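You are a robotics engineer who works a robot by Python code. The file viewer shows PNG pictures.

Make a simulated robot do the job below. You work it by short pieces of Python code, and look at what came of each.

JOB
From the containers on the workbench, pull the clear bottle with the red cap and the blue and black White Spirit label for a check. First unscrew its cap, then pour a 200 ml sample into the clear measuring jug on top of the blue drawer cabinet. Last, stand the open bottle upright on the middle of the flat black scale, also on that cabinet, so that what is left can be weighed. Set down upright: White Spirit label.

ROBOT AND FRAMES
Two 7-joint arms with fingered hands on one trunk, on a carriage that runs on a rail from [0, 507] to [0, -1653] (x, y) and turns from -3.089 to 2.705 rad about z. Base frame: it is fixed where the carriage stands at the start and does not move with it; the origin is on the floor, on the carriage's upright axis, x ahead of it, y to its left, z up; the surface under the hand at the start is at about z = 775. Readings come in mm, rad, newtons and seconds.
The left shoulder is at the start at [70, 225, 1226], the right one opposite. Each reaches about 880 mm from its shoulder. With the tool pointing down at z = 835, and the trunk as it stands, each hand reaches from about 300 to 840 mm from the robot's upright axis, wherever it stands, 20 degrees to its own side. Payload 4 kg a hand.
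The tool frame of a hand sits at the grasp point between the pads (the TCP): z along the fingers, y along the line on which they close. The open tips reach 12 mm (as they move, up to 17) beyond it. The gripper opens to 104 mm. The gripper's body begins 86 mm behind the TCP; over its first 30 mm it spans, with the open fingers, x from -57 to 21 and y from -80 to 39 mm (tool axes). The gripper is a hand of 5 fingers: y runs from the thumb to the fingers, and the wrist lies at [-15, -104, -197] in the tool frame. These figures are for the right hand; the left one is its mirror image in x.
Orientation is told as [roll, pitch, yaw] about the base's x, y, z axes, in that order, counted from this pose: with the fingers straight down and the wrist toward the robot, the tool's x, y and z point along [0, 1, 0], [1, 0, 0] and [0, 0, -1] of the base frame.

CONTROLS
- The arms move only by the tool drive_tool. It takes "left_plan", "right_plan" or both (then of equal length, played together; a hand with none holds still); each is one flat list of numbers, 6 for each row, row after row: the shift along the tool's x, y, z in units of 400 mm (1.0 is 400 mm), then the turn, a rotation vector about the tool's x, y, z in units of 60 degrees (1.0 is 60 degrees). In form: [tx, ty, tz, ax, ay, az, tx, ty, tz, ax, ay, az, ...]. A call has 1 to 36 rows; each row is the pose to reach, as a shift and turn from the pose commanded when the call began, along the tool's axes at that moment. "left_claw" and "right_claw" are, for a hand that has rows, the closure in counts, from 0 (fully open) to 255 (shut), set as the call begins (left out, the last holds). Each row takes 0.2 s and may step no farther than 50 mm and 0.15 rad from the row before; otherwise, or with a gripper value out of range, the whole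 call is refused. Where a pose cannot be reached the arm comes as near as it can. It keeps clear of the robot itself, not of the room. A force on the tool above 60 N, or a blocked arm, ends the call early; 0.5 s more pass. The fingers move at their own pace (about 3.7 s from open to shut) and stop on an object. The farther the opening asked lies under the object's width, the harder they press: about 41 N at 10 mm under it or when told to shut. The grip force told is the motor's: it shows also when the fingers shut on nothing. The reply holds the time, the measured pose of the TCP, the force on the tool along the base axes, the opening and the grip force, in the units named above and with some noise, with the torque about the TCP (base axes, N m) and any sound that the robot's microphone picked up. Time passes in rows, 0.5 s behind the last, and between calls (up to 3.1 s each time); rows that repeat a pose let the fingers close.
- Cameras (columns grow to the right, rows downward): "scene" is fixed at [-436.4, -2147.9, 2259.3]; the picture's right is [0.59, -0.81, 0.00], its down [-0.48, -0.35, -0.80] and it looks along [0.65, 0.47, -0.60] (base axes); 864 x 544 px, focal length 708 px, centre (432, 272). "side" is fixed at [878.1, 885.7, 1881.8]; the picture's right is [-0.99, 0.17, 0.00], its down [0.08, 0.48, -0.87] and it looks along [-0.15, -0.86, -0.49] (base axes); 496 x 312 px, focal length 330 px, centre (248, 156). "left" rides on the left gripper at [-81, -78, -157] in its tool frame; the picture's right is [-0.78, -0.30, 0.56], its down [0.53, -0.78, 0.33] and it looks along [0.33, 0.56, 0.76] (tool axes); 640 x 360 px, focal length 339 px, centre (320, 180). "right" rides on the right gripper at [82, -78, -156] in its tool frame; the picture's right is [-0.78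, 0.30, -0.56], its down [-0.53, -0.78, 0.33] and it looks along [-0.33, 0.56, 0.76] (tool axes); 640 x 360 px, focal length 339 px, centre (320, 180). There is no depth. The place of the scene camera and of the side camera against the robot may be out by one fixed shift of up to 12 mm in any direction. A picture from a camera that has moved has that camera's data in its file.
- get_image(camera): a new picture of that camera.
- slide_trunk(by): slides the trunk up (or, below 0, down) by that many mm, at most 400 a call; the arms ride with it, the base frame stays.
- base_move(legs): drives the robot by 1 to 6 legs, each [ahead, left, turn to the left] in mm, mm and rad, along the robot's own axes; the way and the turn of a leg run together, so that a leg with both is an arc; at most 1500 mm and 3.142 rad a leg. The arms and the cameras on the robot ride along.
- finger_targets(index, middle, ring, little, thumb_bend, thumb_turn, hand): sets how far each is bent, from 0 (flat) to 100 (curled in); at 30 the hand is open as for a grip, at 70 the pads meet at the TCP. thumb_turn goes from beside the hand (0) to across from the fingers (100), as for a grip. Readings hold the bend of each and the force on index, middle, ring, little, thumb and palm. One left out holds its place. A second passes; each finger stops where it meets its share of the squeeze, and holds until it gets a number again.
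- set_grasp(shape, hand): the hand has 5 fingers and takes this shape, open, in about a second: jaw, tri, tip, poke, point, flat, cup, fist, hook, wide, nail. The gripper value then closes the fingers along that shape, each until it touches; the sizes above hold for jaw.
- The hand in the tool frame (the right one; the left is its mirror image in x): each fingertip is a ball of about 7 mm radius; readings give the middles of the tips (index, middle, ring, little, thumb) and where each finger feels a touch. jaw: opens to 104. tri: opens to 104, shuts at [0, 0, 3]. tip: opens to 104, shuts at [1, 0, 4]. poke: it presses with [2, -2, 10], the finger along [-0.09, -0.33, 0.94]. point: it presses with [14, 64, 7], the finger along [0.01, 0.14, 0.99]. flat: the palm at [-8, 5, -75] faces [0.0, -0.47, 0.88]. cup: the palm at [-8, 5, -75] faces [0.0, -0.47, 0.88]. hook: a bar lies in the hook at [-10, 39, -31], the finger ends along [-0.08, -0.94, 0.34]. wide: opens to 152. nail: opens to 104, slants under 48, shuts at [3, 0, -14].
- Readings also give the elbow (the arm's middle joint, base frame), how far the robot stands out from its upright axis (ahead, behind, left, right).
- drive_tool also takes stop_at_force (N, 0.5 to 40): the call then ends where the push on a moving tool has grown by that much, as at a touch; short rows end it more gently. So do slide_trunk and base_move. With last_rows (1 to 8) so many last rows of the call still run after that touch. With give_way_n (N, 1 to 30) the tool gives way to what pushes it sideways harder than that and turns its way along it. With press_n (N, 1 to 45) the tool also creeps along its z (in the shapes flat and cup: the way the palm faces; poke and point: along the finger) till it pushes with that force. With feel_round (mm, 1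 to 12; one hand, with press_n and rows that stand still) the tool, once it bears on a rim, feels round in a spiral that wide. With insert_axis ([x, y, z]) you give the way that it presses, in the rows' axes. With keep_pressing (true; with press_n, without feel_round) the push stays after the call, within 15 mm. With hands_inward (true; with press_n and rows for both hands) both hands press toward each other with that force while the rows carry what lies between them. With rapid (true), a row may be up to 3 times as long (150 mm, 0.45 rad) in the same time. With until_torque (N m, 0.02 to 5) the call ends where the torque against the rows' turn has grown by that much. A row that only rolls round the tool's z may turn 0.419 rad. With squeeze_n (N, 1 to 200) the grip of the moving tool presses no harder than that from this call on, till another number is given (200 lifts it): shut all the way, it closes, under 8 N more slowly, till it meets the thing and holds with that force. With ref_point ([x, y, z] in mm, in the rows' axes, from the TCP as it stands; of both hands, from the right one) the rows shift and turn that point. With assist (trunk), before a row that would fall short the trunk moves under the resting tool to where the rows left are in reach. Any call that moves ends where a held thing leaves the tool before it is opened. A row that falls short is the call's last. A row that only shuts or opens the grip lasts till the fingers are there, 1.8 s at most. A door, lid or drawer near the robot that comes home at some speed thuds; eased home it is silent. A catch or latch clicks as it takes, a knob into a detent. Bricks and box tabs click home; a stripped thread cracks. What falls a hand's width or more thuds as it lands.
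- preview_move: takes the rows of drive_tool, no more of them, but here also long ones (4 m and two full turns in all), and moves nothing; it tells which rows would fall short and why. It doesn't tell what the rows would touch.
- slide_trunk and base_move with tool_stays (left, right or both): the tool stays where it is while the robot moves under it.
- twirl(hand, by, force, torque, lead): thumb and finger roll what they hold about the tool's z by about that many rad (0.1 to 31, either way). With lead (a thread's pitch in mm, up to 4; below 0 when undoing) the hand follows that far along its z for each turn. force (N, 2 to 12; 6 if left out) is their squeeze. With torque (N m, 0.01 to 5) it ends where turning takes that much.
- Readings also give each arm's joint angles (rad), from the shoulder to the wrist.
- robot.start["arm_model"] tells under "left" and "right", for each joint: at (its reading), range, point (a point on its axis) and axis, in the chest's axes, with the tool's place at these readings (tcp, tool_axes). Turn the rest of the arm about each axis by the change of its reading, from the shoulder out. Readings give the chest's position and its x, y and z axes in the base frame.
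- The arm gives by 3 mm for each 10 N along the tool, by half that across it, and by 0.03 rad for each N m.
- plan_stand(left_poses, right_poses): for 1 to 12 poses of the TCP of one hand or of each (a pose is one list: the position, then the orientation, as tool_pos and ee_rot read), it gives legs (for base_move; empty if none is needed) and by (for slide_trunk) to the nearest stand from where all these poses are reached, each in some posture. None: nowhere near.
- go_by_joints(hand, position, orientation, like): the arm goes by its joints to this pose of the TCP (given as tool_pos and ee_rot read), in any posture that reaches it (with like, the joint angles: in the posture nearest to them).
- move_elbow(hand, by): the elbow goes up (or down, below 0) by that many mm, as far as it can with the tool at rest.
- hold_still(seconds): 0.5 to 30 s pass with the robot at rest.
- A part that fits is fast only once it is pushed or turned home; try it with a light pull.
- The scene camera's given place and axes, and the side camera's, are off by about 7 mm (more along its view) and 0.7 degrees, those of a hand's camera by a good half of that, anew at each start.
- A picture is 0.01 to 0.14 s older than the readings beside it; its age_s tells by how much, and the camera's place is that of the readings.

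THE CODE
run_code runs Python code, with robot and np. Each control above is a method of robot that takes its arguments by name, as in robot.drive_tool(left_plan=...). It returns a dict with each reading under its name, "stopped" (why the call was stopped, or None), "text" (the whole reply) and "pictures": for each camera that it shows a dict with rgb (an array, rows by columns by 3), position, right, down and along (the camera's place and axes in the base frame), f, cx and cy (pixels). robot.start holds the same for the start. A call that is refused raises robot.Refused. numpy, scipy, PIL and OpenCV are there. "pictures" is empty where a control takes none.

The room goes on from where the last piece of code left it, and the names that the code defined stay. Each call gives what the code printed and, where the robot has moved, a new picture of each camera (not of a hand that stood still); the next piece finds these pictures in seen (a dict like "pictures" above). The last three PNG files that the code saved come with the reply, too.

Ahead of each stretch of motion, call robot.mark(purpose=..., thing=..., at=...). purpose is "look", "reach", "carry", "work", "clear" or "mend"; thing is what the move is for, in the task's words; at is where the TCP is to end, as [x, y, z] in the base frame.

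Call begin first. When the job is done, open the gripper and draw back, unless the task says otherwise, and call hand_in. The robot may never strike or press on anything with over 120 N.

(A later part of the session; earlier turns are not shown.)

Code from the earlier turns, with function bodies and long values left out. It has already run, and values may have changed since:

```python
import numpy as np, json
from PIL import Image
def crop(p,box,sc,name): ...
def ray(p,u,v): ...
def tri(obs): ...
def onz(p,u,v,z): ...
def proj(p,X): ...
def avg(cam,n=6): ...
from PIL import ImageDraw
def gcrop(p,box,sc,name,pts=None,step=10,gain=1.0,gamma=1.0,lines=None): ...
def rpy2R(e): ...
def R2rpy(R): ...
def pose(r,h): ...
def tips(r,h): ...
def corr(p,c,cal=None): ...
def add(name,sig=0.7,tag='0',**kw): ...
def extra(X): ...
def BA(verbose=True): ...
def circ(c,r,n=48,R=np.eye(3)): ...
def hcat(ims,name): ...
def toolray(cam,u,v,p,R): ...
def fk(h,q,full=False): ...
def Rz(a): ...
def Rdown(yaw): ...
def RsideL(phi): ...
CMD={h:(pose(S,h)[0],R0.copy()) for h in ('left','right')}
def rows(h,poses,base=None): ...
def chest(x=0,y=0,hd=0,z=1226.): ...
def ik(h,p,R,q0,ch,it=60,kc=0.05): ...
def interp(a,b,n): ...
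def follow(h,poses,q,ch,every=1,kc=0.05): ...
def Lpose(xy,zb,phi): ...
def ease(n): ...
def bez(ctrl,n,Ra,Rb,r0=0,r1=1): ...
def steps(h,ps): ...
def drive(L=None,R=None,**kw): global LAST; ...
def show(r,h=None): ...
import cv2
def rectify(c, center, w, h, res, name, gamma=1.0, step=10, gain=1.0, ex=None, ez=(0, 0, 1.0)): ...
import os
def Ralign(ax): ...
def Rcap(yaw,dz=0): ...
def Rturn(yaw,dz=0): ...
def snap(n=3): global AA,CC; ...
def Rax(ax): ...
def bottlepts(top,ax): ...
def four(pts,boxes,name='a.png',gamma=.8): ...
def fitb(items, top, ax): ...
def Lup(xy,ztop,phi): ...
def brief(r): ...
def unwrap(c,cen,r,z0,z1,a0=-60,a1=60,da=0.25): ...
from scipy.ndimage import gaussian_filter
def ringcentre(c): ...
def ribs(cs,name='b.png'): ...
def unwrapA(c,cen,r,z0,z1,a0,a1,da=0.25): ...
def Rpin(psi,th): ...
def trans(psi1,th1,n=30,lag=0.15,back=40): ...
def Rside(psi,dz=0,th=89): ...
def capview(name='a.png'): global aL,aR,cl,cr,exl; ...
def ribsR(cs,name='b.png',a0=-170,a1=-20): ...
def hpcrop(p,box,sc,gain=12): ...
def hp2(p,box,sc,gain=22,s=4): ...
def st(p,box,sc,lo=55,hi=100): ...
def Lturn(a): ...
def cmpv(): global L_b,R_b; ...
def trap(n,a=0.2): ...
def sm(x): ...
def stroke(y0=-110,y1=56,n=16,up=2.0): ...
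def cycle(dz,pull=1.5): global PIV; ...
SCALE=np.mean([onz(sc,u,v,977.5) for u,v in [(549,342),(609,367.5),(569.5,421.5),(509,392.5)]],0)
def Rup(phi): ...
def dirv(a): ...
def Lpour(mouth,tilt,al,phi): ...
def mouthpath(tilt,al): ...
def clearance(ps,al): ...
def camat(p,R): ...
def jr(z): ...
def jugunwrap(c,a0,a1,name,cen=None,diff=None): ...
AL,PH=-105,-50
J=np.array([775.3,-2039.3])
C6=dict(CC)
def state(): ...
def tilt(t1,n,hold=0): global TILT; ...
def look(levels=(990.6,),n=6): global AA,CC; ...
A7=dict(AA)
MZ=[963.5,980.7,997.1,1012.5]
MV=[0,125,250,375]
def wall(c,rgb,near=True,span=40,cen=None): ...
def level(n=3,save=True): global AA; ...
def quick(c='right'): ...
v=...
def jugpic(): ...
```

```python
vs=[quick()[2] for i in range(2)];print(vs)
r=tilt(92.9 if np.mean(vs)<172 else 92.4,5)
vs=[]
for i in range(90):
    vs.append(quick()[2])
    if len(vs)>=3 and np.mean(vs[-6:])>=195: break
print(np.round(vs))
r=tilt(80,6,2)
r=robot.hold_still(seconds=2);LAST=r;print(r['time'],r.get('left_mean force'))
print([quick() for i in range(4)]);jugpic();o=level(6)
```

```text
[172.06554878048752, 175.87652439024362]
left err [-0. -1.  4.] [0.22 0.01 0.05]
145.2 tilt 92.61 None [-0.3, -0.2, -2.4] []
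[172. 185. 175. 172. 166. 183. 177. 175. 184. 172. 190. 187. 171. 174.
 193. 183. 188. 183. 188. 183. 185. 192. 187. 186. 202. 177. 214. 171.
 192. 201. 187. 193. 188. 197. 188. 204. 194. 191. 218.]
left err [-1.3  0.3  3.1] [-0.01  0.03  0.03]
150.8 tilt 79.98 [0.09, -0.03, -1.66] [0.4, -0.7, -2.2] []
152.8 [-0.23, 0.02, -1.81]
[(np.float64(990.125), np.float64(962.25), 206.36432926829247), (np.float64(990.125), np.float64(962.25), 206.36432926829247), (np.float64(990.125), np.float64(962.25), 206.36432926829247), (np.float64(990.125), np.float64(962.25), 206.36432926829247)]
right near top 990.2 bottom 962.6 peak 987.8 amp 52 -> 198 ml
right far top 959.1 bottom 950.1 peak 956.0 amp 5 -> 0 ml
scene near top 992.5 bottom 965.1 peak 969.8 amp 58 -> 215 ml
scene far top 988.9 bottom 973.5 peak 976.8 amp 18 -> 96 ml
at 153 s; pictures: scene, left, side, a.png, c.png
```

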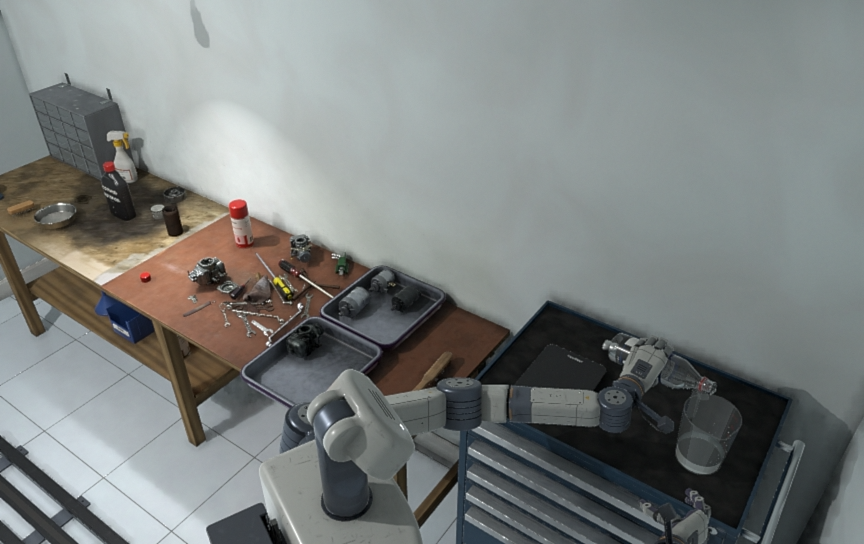

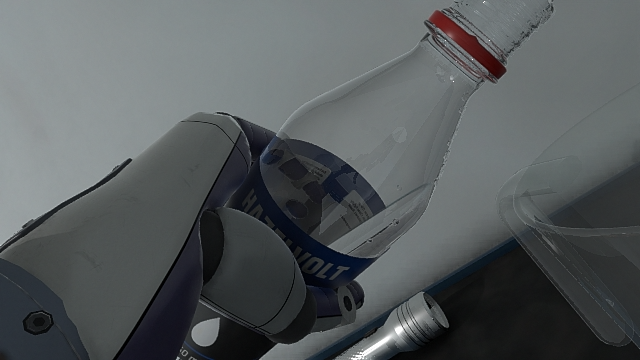

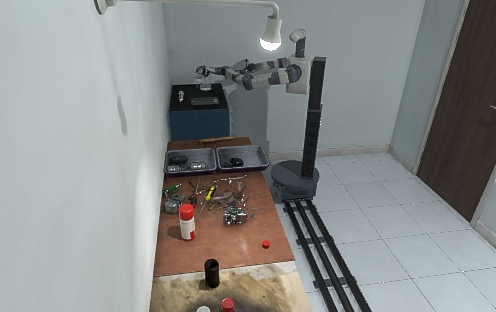

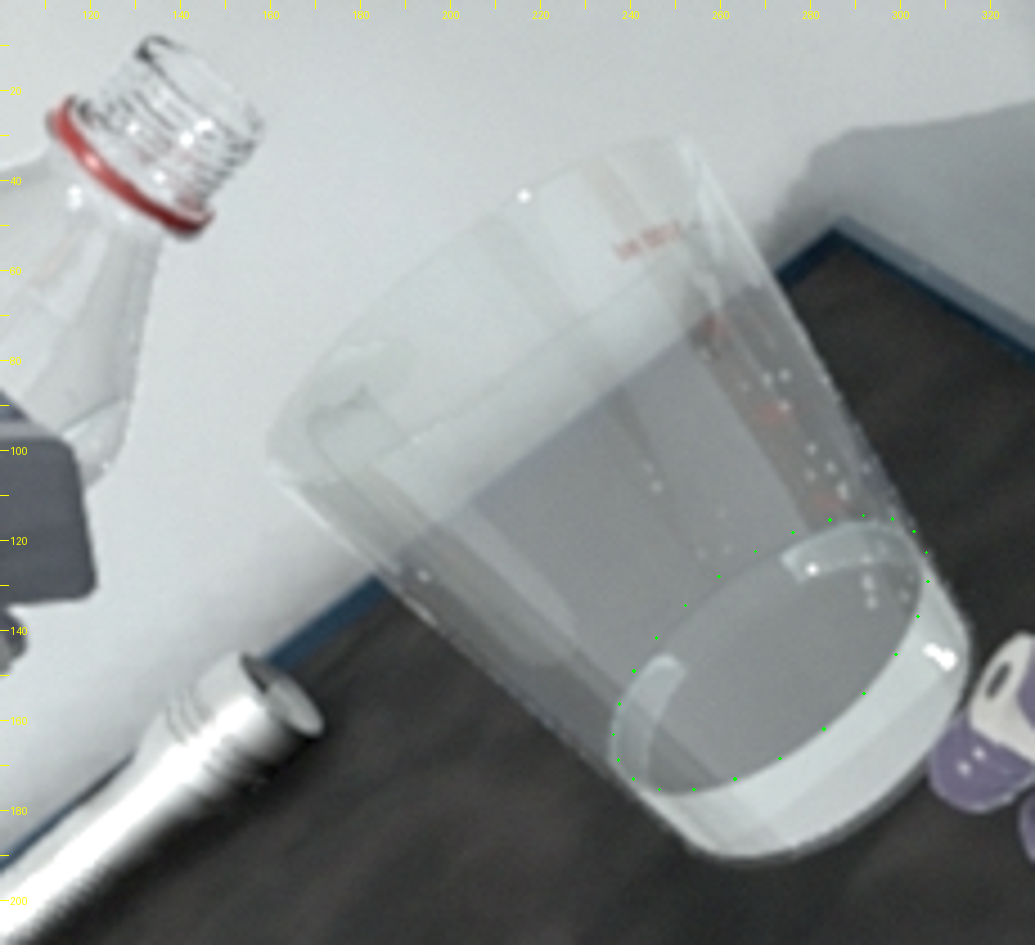

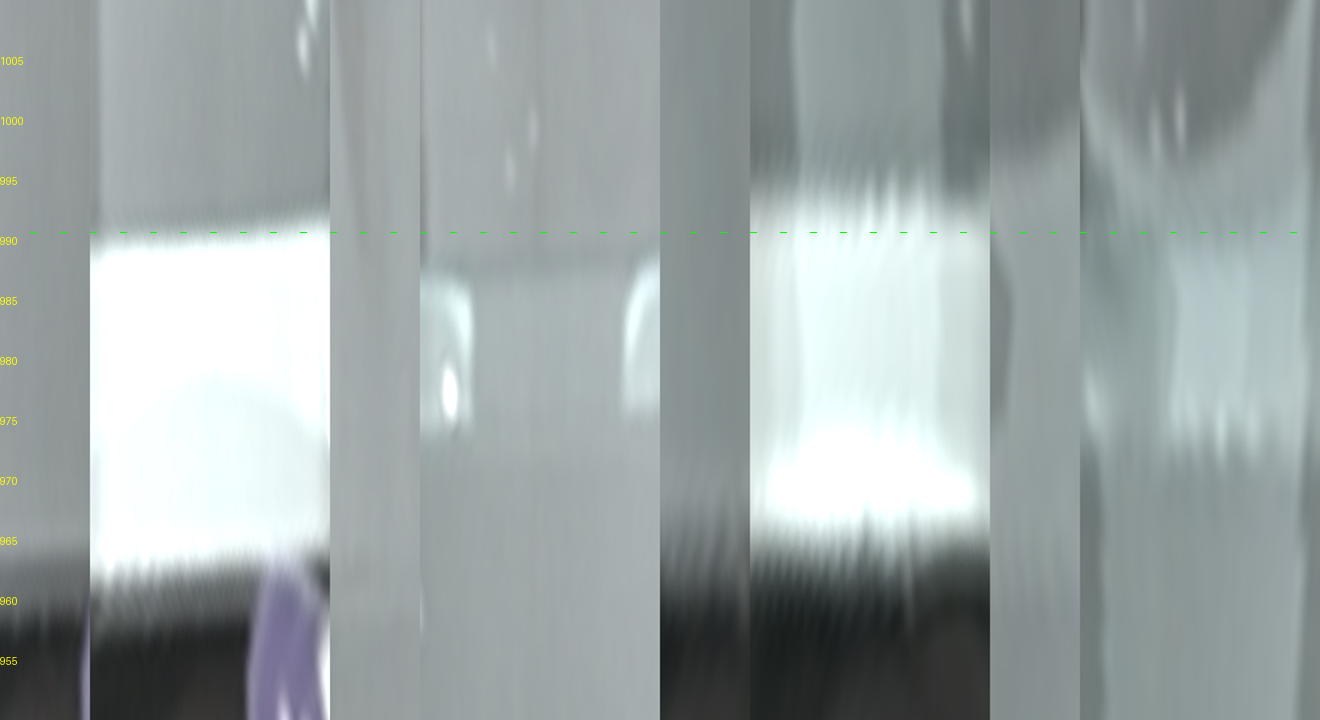

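```python
m1=np.array([SCALE[0]-0.5,SCALE[1],1219+7.])
n=24;L=[]
for i,s in enumerate(ease(n)):
    u=np.clip((i+1)/(n-2),0,1);u=0.5-0.5*np.cos(np.pi*u)
    t=80*(1-u);d=m1-mouthpath(0,AL)
    m=mouthpath(t,AL)+d*np.array([u**1.3,u**1.3,sm(((i+1)/n-0.62)/0.38)])
    L.append(Lpour(m,t,AL,PH))
print(clearance(L[1::2],AL),steps('left',L))
pv=robot.preview_move(left_plan=rows('left',L));print(pv['text'].split('\n')[0])
if pv['text'].startswith('every'):
    robot.mark(purpose='carry',thing='open White Spirit bottle (onto the middle of the scale)',at=[float(v) for v in L[-1][0]-[0,0,7]])
    r=drive(L=L);show(r,'left')
    snap(5);m,a,t=state();print(m,a,t,m-241.5*a)
    rect=np.array([[SCALE[0]+x,SCALE[1]+y,977.5] for x in np.linspace(-112,112,15) for y in (-84,84)]+[[SCALE[0]+x,SCALE[1]+y,977.5] for y in np.linspace(-84,84,11) for x in (-112,112)])
    BX={'left':(220,0,610,330),'right':(0,170,220,360),'scene':(490,260,640,430),'side':(175,55,240,115)}
    four(np.vstack([bottlepts(m+2.5*a,a),rect]),BX,gamma=.6)
```

```text
[(25, 83, 173, 1158, 1080), (31, 90, 178, 1157, 1069), (46, 105, 191, 1157, 1054), (72, 131, 213, 1159, 1038), (108, 167, 243, 1162, 1026), (147, 210, 277, 1165, 1017), (186, 256, 313, 1167, 1014), (221, 298, 346, 1167, 1014), (247, 329, 371, 1158, 1009), (263, 347, 387, 1146, 999), (268, 351, 392, 1134, 989), (268, 350, 391, 1128, 983)] (np.float64(16.4), 0.099)
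every row is in reach
left err [-0.8 -0.7  1.7] [ 0.01 -0.12 -0.21]
time: 158.0
left_tool_pos: [810.7, -1688.9, 1088.0]
left_ee_rot: [-1.248, -0.066, 0.684]
left_ft_force: [0.3, -0.8, -1.8]
left_torque: [-0.05, -0.07, 0.01]
left_opening: 47.5
left_finger_force: 19.8
left_shape: wide
left_bend: [53.0, 52.0, 50.0, 50.0, 50.0, 100.0]
left_finger forces: [14.8, 5.3, 2.4, 1.1, 23.2, 0.0]
left_fingertips: [[-6.7, 30.4, 3.1], [10.8, 30.5, 3.9], [26.5, 33.8, 0.5], [43.0, 36.4, -11.9], [-1.2, -31.5, 2.2]]
left_touch: [[-8.0, 33.9, -14.8], [11.7, 25.9, 0.8], [28.8, 29.9, -3.2], [43.1, 30.5, -15.7], [0.5, -33.7, -17.8]]
left_joint angles: [0.717, 0.562, -0.525, 1.611, -0.105, -0.944, 2.176]
left_elbow: [414.6, -1376.6, 1017.7]
left joints allow a turn about the tool's z of: [5.934, -3.316]
trunk travel left (down, up): [-721.0, 219.0]
robot x, y, heading: [-1.5, -1623.4, -0.421]
stands out: [794.0, 1089.0, 2193.0, 567.0]
chest position: [0.3, -1625.0, 1227.2]
chest axes: [[0.9102, -0.4142, -0.0002], [0.4142, 0.9102, -0.0001], [0.0003, 0.0, 1.0]]
[  799.85808256 -1674.3606901   1227.6669746 ] [-2.11969070e-03 -1.72647713e-04  9.99997739e-01] 0.12185160547381725 [  800.36998787 -1674.31899568   986.16752074]
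at 158 s; pictures: scene, left, side, a.png
```

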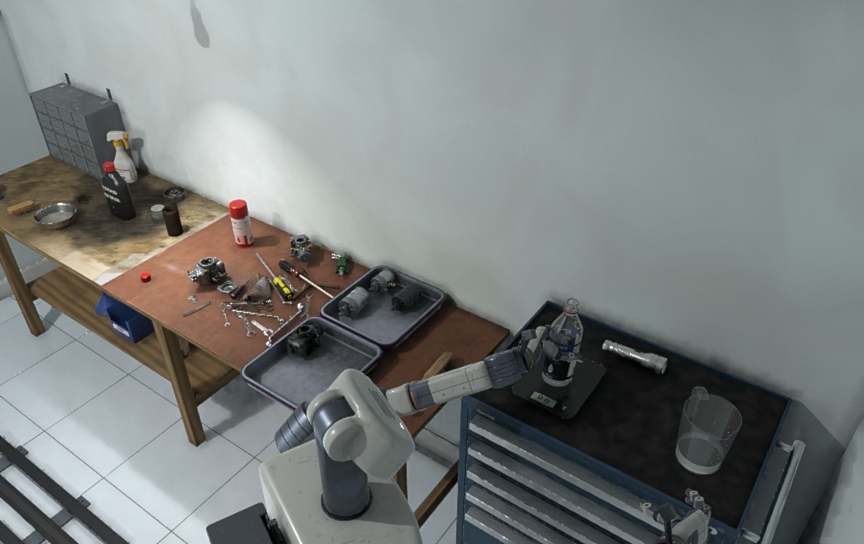

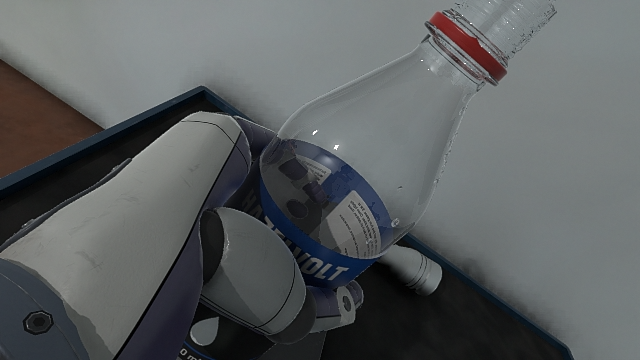

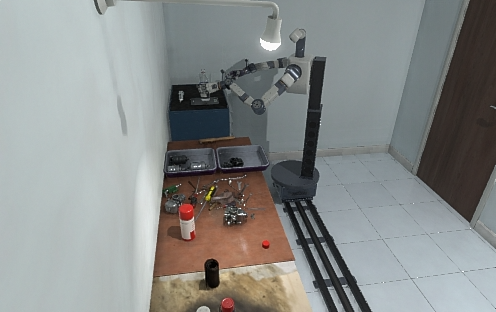

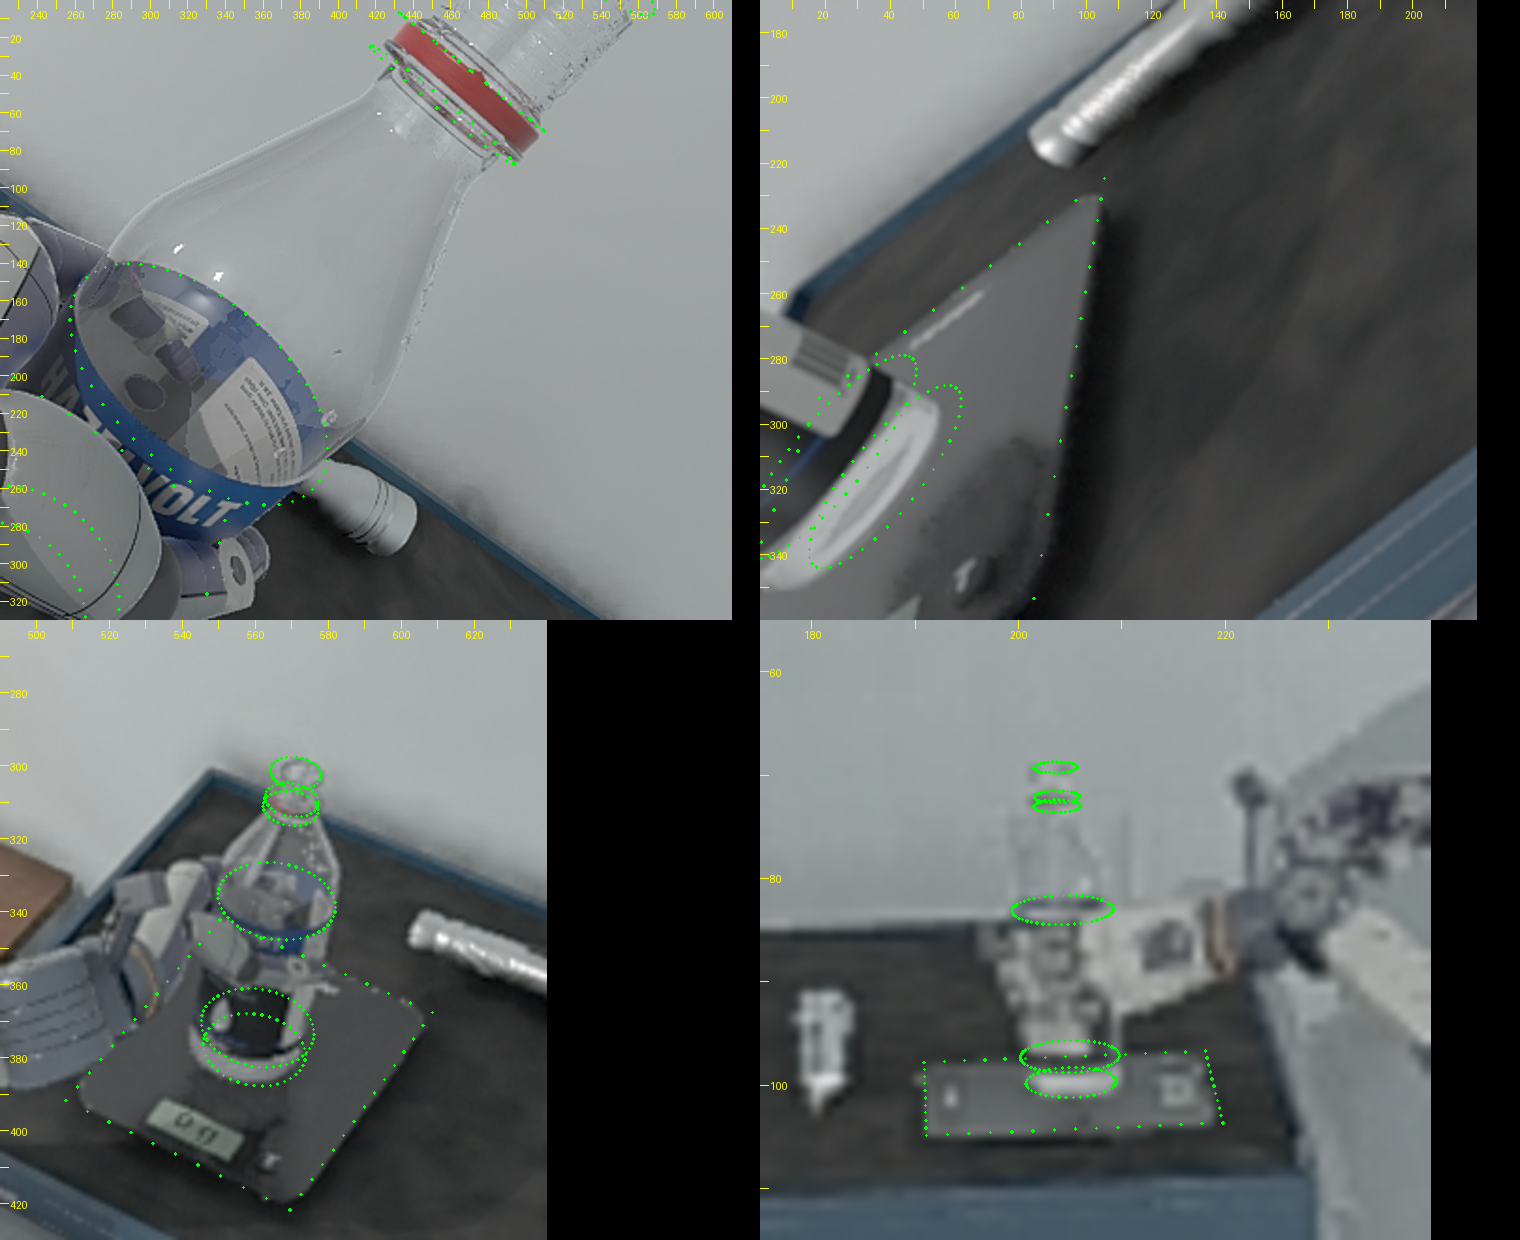

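```python
items=[('left',29.5,0,[(460,55.5)],2),('scene',26,0,[(569.5,310.3)],.7),('scene',242,36.5,[(558,387),(542,375),(547,384),(569,384)],.7),('right',242,36.5,[(55.5,297),(40,324),(18,347)],1.2)]
top,ax=fitb(items,m+2.5*a,a);print(top,ax,np.degrees(np.arccos(ax[2])),top-244*ax)
pL,RL=pose(LAST,'left')
if np.degrees(np.arccos(ax[2]))<3.5:
    Rc=Rax(ax).T;foot=top-244*ax;goal=np.array([SCALE[0]-0.5,SCALE[1],foot[2]-3])
    t0=(goal+Rc@(CMD['left'][0]-foot),Rc@CMD['left'][1])
    ps=interp(CMD['left'],t0,2)+[(t0[0]-[0,0,d],t0[1]) for d in (2,4,5.5,7,8.5,10,11.5)]
    r=drive(L=ps,stop_at_force=2.5);show(r,'left');print((pose(r,'left')[0]-pL).round(1))
    snap(5);gcrop(AA['scene'],(490,280,640,430),5,'t1.png',gamma=.6);gcrop(AA['right'],(0,210,150,360),5,'t2.png',gamma=.6)
    hcat([Image.open('t1.png').copy(),Image.open('t2.png').copy()],'a.png');os.remove('t1.png');os.remove('t2.png')
```

```text
[ 0.  -0.4  0.4  0.4 -0.2  0.1  0.8  0.2  0.3 -1.3 -0.2]
[  798.36664952 -1675.92738321  1231.79986177] [ 0.0155551  -0.03230695  0.99935694] 2.054875959353621 [  794.57120502 -1668.0444869    987.95676765]
left err [-0.1 -0.8  7.9] [ 0.06  0.17 -0.2 ]
STOPPED stopped in row 8 (left hand): the force on the tool changed by as much as was asked; the commanded pose now lies on the row's line, as far along as the tool got
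time: 160.1
left_tool_pos: [816.2, -1691.4, 1080.6]
left_ee_rot: [-1.279, -0.054, 0.686]
left_ft_force: [-0.5, 0.4, 1.1]
left_torque: [-0.01, -0.11, -0.02]
left_opening: 47.5
left_finger_force: 20.3
left_shape: wide
left_bend: [53.0, 52.0, 50.0, 50.0, 50.0, 99.0]
left_finger forces: [16.3, 5.2, 3.1, 0.7, 24.8, 0.1]
left_fingertips: [[-6.7, 30.4, 3.1], [10.8, 30.5, 3.9], [26.9, 33.7, 0.3], [43.0, 36.4, -11.9], [-0.8, -30.3, 1.7]]
left_touch: [[-8.3, 34.5, -14.6], [11.5, 25.8, 0.1], [27.8, 29.7, -3.0], [42.9, 31.0, -16.3], [-0.7, -29.5, -6.7]]
left_joint angles: [0.703, 0.541, -0.51, 1.574, -0.138, -0.892, 2.208]
left_elbow: [409.2, -1379.9, 1010.7]
left joints allow a turn about the tool's z of: [5.76, -3.491]
trunk travel left (down, up): [-722.0, 218.0]
robot x, y, heading: [-1.5, -1623.4, -0.421]
stands out: [800.0, 1089.0, 2193.0, 567.0]
chest position: [-0.1, -1625.0, 1227.1]
chest axes: [[0.9102, -0.4142, 0.0001], [0.4142, 0.9102, 0.0], [-0.0001, 0.0, 1.0]]
stopped in row 8 (left hand): the force on the tool changed by as much as was asked; the commanded pose now lies on the row's line, as far along as the tool got
[ 5.5 -2.5 -7.4]
at 160 s; pictures: scene, left, side, a.png
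```

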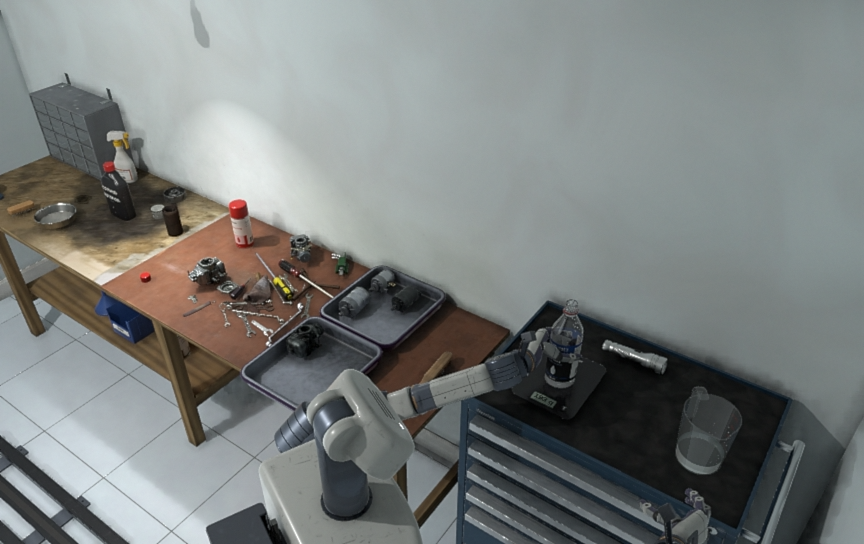

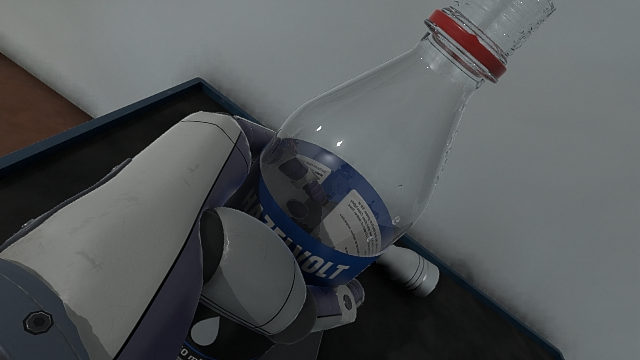

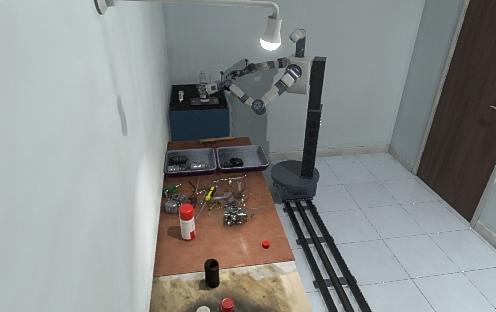

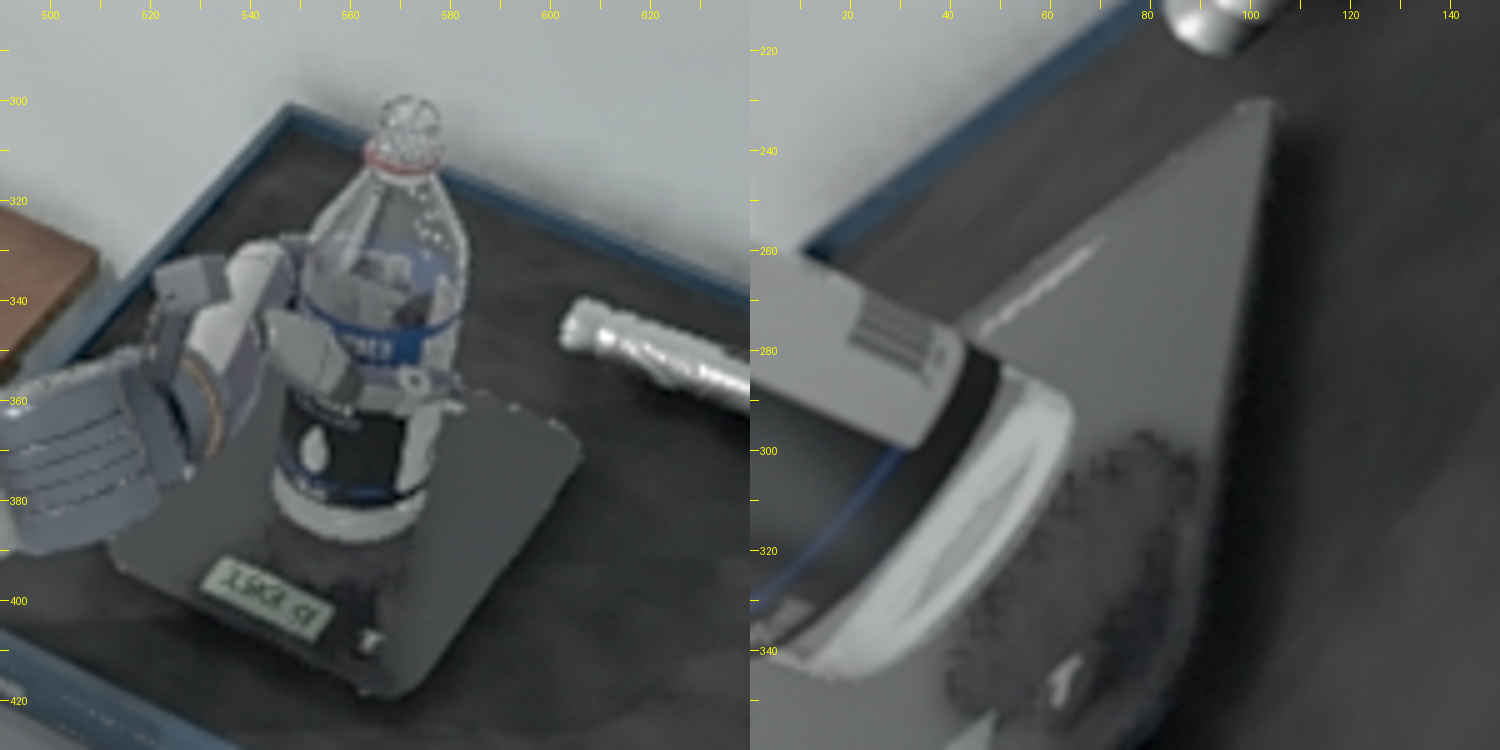

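```python
p,R=CMD['left']
z=R[:,2]
c1=p-z*130
end=np.array([620,-1520,1150.])
ps=bez([p,p-z*120,p-z*170,end],14,R,R)
print(steps('left',ps))
for q,_ in ps: print(q.round(0), (R.T@(q-p)).round(0))
print(robot.preview_move(left_plan=rows('left',ps))['text'])
snap(4)
gcrop(AA['scene'],(440,220,680,460),4,'a.png',gamma=.6)
from PIL import Image
Image.fromarray(np.clip(AA['left'],0,255).astype(np.uint8)).save('b.png') if not isinstance(AA['left'],dict) else print(AA['left'].keys())
```

```text
(np.float64(27.4), 0.0)
[  813. -1688.  1082.] [ 0. -0. -4.]
[  805. -1679.  1086.] [  0.  -0. -17.]
[  793. -1664.  1091.] [  0.  -0. -37.]
[  778. -1647.  1098.] [  0.  -0. -61.]
[  761. -1628.  1106.] [  0.  -1. -88.]
[  743. -1609.  1113.] [   0.   -2. -115.]
[  724. -1590.  1121.] [   1.   -5. -142.]
[  705. -1574.  1127.] [   1.   -9. -168.]
[  685. -1559.  1133.] [   2.  -15. -193.]
[  666. -1546.  1139.] [   3.  -21. -216.]
[  648. -1535.  1143.] [   4.  -28. -237.]
[  633. -1527.  1147.] [   5.  -34. -253.]
[  623. -1522.  1149.] [   5.  -38. -263.]
[  620. -1520.  1150.] [   5.  -39. -267.]
every row is in reach
left fingertips at the last pose, as now bent (base frame): [[646.0, -1505.0, 1156.0], [644.0, -1501.0, 1139.0], [642.0, -1492.0, 1125.0], [634.0, -1478.0, 1114.0], [597.0, -1542.0, 1149.0]]
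dict_keys(['position', 'right', 'down', 'along', 'f', 'cx', 'cy', 'age_s', 'rgb'])
at 160 s; pictures: scene, side, a.png
```

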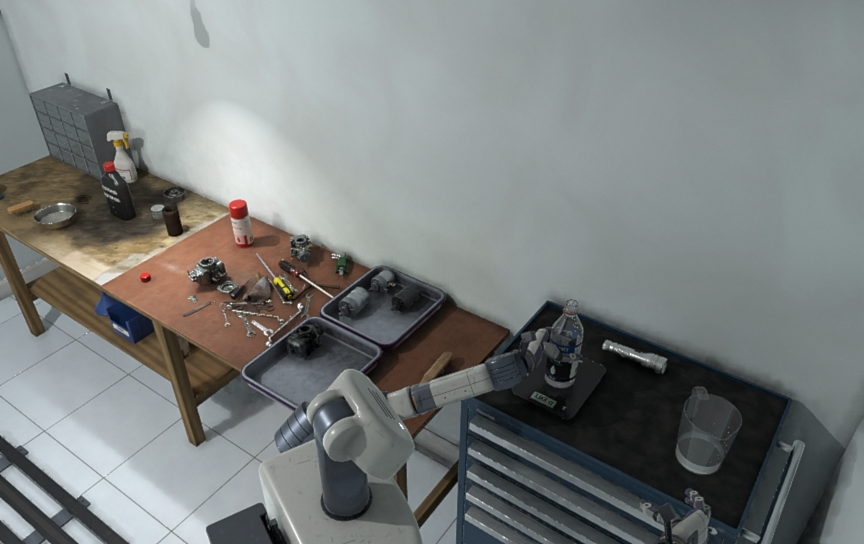

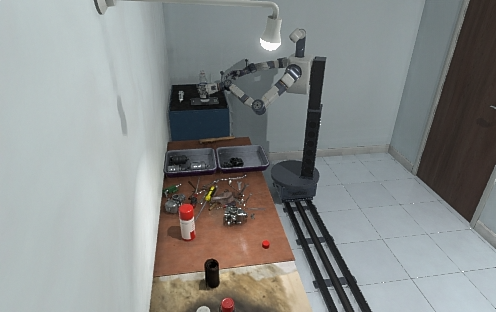

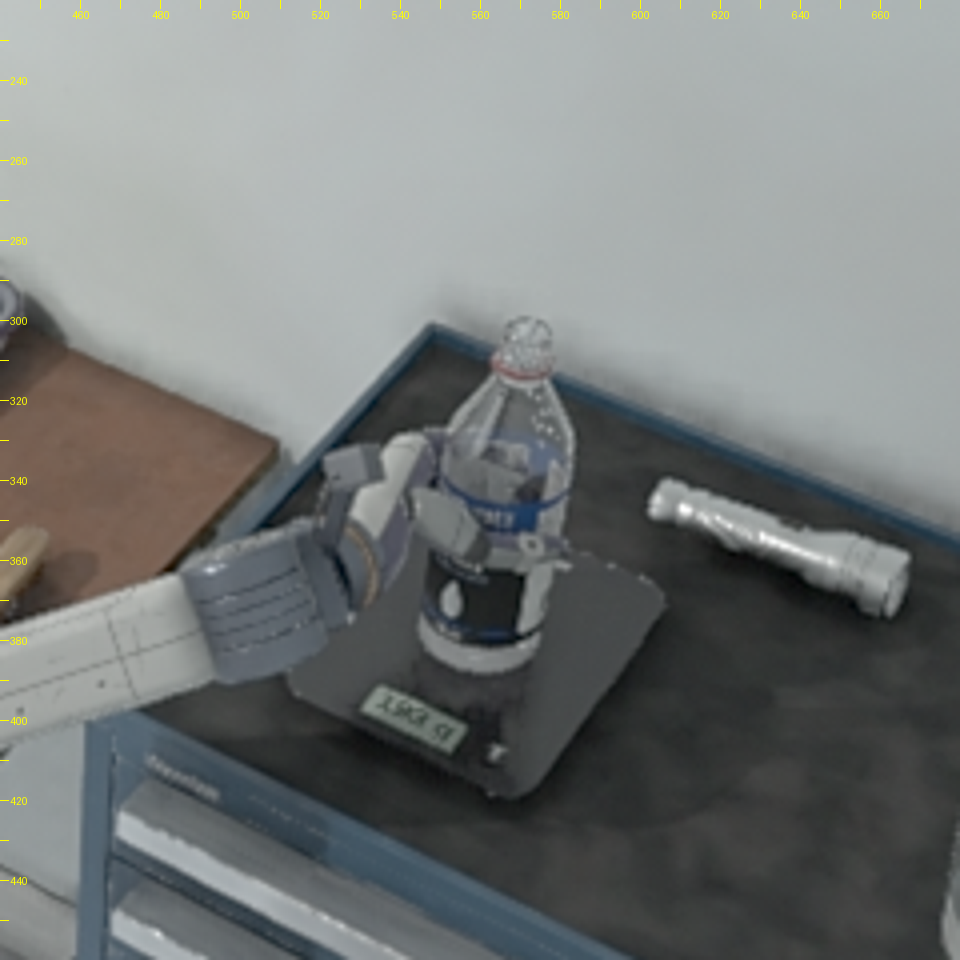

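```python
p,R=CMD['left']
robot.mark(purpose='clear',thing='White Spirit bottle',at=[620,-1520,1150])
r=drive(L=[(p,R)],left_claw=25)
show(r,'left')
snap(3)
gcrop(AA['scene'],(440,220,680,460),4,'a.png',gamma=.6)
```

```text
left err [0.1 0.1 0.8] [ 0.09  0.07 -0.05]
time: 162.3
left_tool_pos: [816.3, -1691.3, 1081.4]
left_ee_rot: [-1.277, -0.054, 0.685]
left_ft_force: [-0.1, 0.0, 0.3]
left_mean force: [0.09, 0.09, 0.06]
left_torque: [-0.01, 0.04, -0.03]
left_opening: 137.8
left_finger_force: 0.1
left_shape: wide
left_bend: [20.0, 21.0, 19.0, 9.0, 0.0, 100.0]
left_finger forces: [0.1, 0.0, 0.1, 0.0, 0.0, 0.0]
left_fingertips: [[-6.0, 75.2, -6.8], [10.4, 74.3, -7.1], [26.5, 75.8, -11.1], [44.6, 71.6, -30.9], [-0.1, -75.9, -8.1]]
left_joint angles: [0.702, 0.541, -0.51, 1.574, -0.138, -0.892, 2.206]
left_elbow: [411.0, -1380.9, 1012.4]
left joints allow a turn about the tool's z of: [5.76, -3.316]
trunk travel left (down, up): [-722.0, 218.0]
robot x, y, heading: [-1.5, -1623.4, -0.421]
stands out: [809.0, 1089.0, 2193.0, 567.0]
chest position: [0.0, -1625.0, 1227.2]
chest axes: [[0.9102, -0.4142, 0.0], [0.4142, 0.9102, 0.0], [0.0, 0.0, 1.0]]
at 162 s; pictures: scene, left, side, a.png
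```

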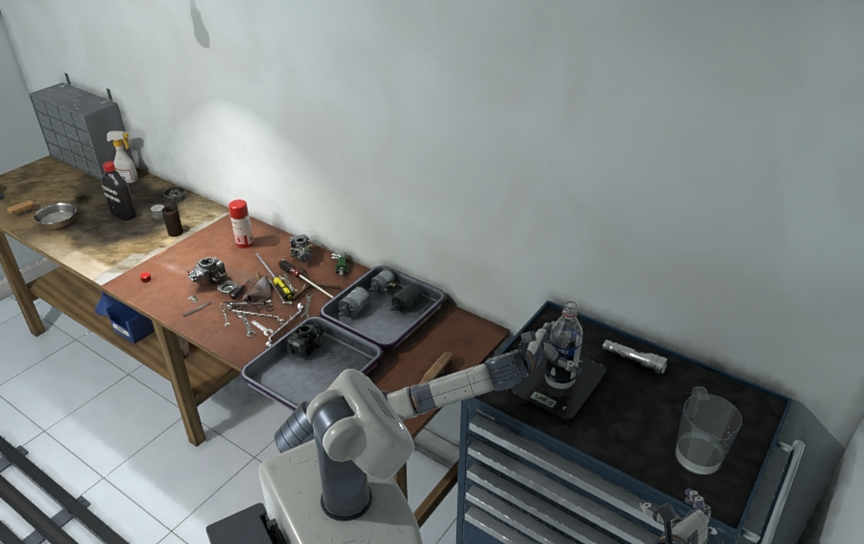

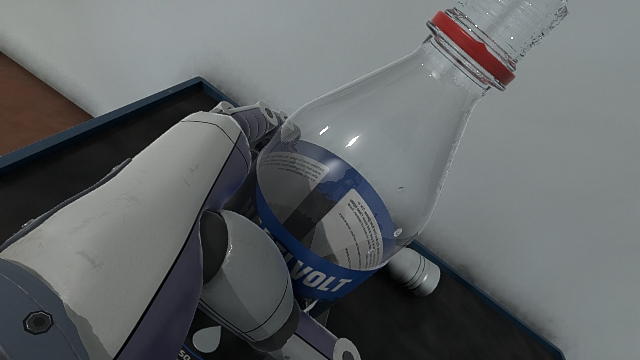

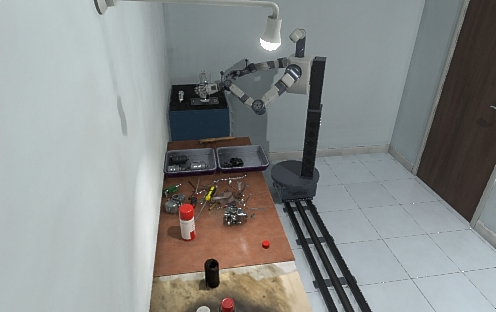

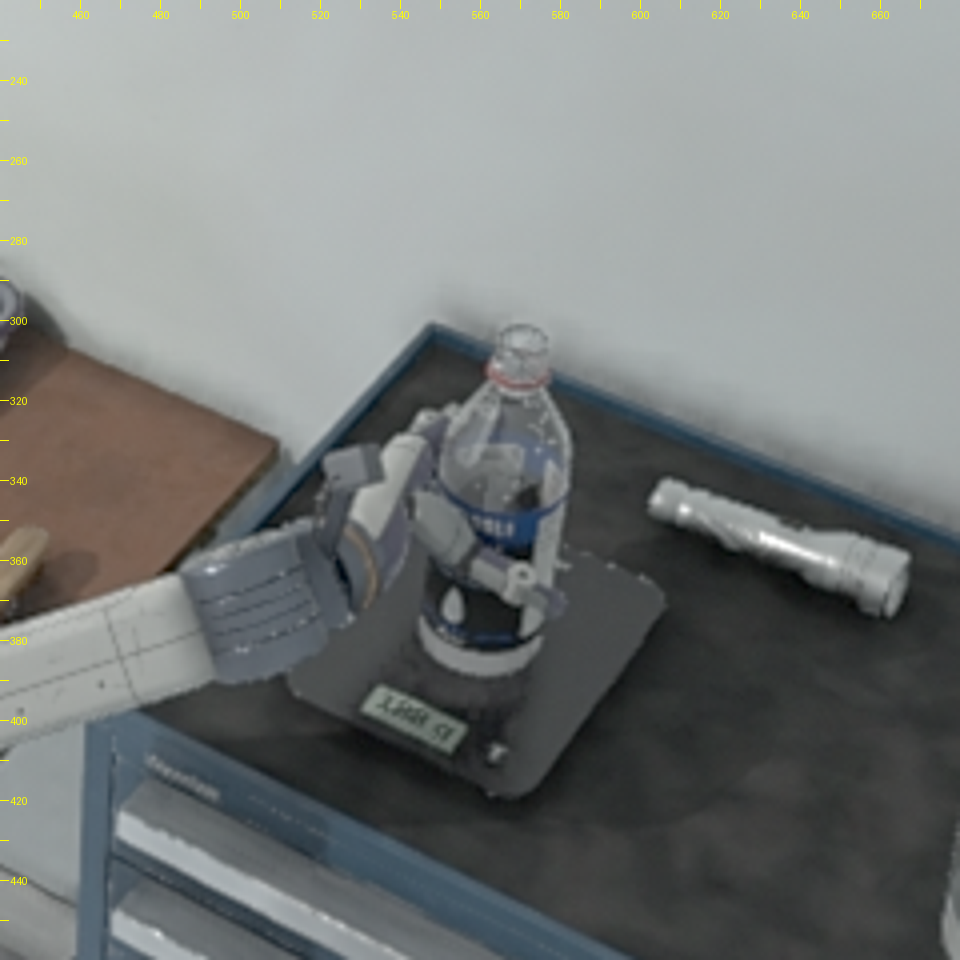

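```python
p,R=CMD['left']; z=R[:,2]
ps=bez([p,p-z*120,p-z*170,np.array([620,-1520,1150.])],13,R,R)
print(steps('left',ps))
r=drive(L=ps)
show(r)
snap(8)
gcrop(AA['scene'],(490,280,640,430),6,'a.png',gamma=.6)
gcrop(AA['left'],(160,0,560,360),2.5 if False else 3,'b.png',gamma=.6)
gcrop(AA['right'],(0,0,640,360),2,'c.png',gamma=.6)
try: print(quick())
except Exception as e: print(e)
```

```text
(np.float64(29.5), 0.0)
left err [-1.7  0.2 -1.4] [-0.22 -0.18  0.16]
time: 165.3
left_tool_pos: [618.3, -1519.8, 1148.6]
left_ee_rot: [-1.284, -0.054, 0.689]
left_ft_force: [-0.3, 0.5, -0.2]
left_torque: [-0.01, 0.0, 0.01]
left_opening: 137.8
left_finger_force: 0.1
left_shape: wide
left_bend: [20.0, 21.0, 19.0, 9.0, 0.0, 100.0]
left_finger forces: [0.1, 0.0, 0.1, 0.0, 0.0, 0.0]
left_fingertips: [[-6.0, 75.2, -6.8], [10.4, 74.3, -7.1], [26.5, 75.8, -11.1], [44.6, 71.6, -30.9], [-0.1, -75.9, -8.1]]
left_joint angles: [-0.162, 1.112, 0.202, 2.454, 0.152, -1.098, 2.4]
left_elbow: [281.1, -1169.0, 1079.8]
right_tool_pos: [545.6, -2031.6, 1053.4]
right_ee_rot: [1.134, 0.002, -0.795]
right_ft_force: [-0.1, 0.8, -0.2]
right_torque: [-0.03, -0.02, 0.0]
right_opening: 83.3
right_finger_force: 0.1
right_shape: tri
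right_bend: [38.0, 38.0, 95.0, 96.0, 38.0, 98.0]
right_finger forces: [0.0, 0.0, 0.1, 0.1, 0.0, 0.0]
right_fingertips: [[8.9, 47.4, 4.6], [-9.1, 49.1, 3.4], [-25.3, -7.1, -54.9], [-37.2, -8.4, -62.2], [0.4, -50.1, 3.3]]
right_joint angles: [1.126, 0.963, -1.293, 1.782, -2.541, 0.412, -1.084]
right_elbow: [32.9, -2182.1, 1139.8]
left joints allow a turn about the tool's z of: [5.934, -1.396]
trunk travel left (down, up): [-722.0, 218.0]
robot x, y, heading: [-1.5, -1623.4, -0.421]
stands out: [725.0, 1089.0, 2193.0, 567.0]
chest position: [-0.1, -1625.0, 1226.8]
chest axes: [[0.9102, -0.4142, 0.0001], [0.4142, 0.9102, 0.0], [-0.0001, 0.0, 1.0]]
(np.float64(989.875), np.float64(962.125), 205.41158536585343)
at 165 s; pictures: scene, left, side, a.png, b.png, c.png
```

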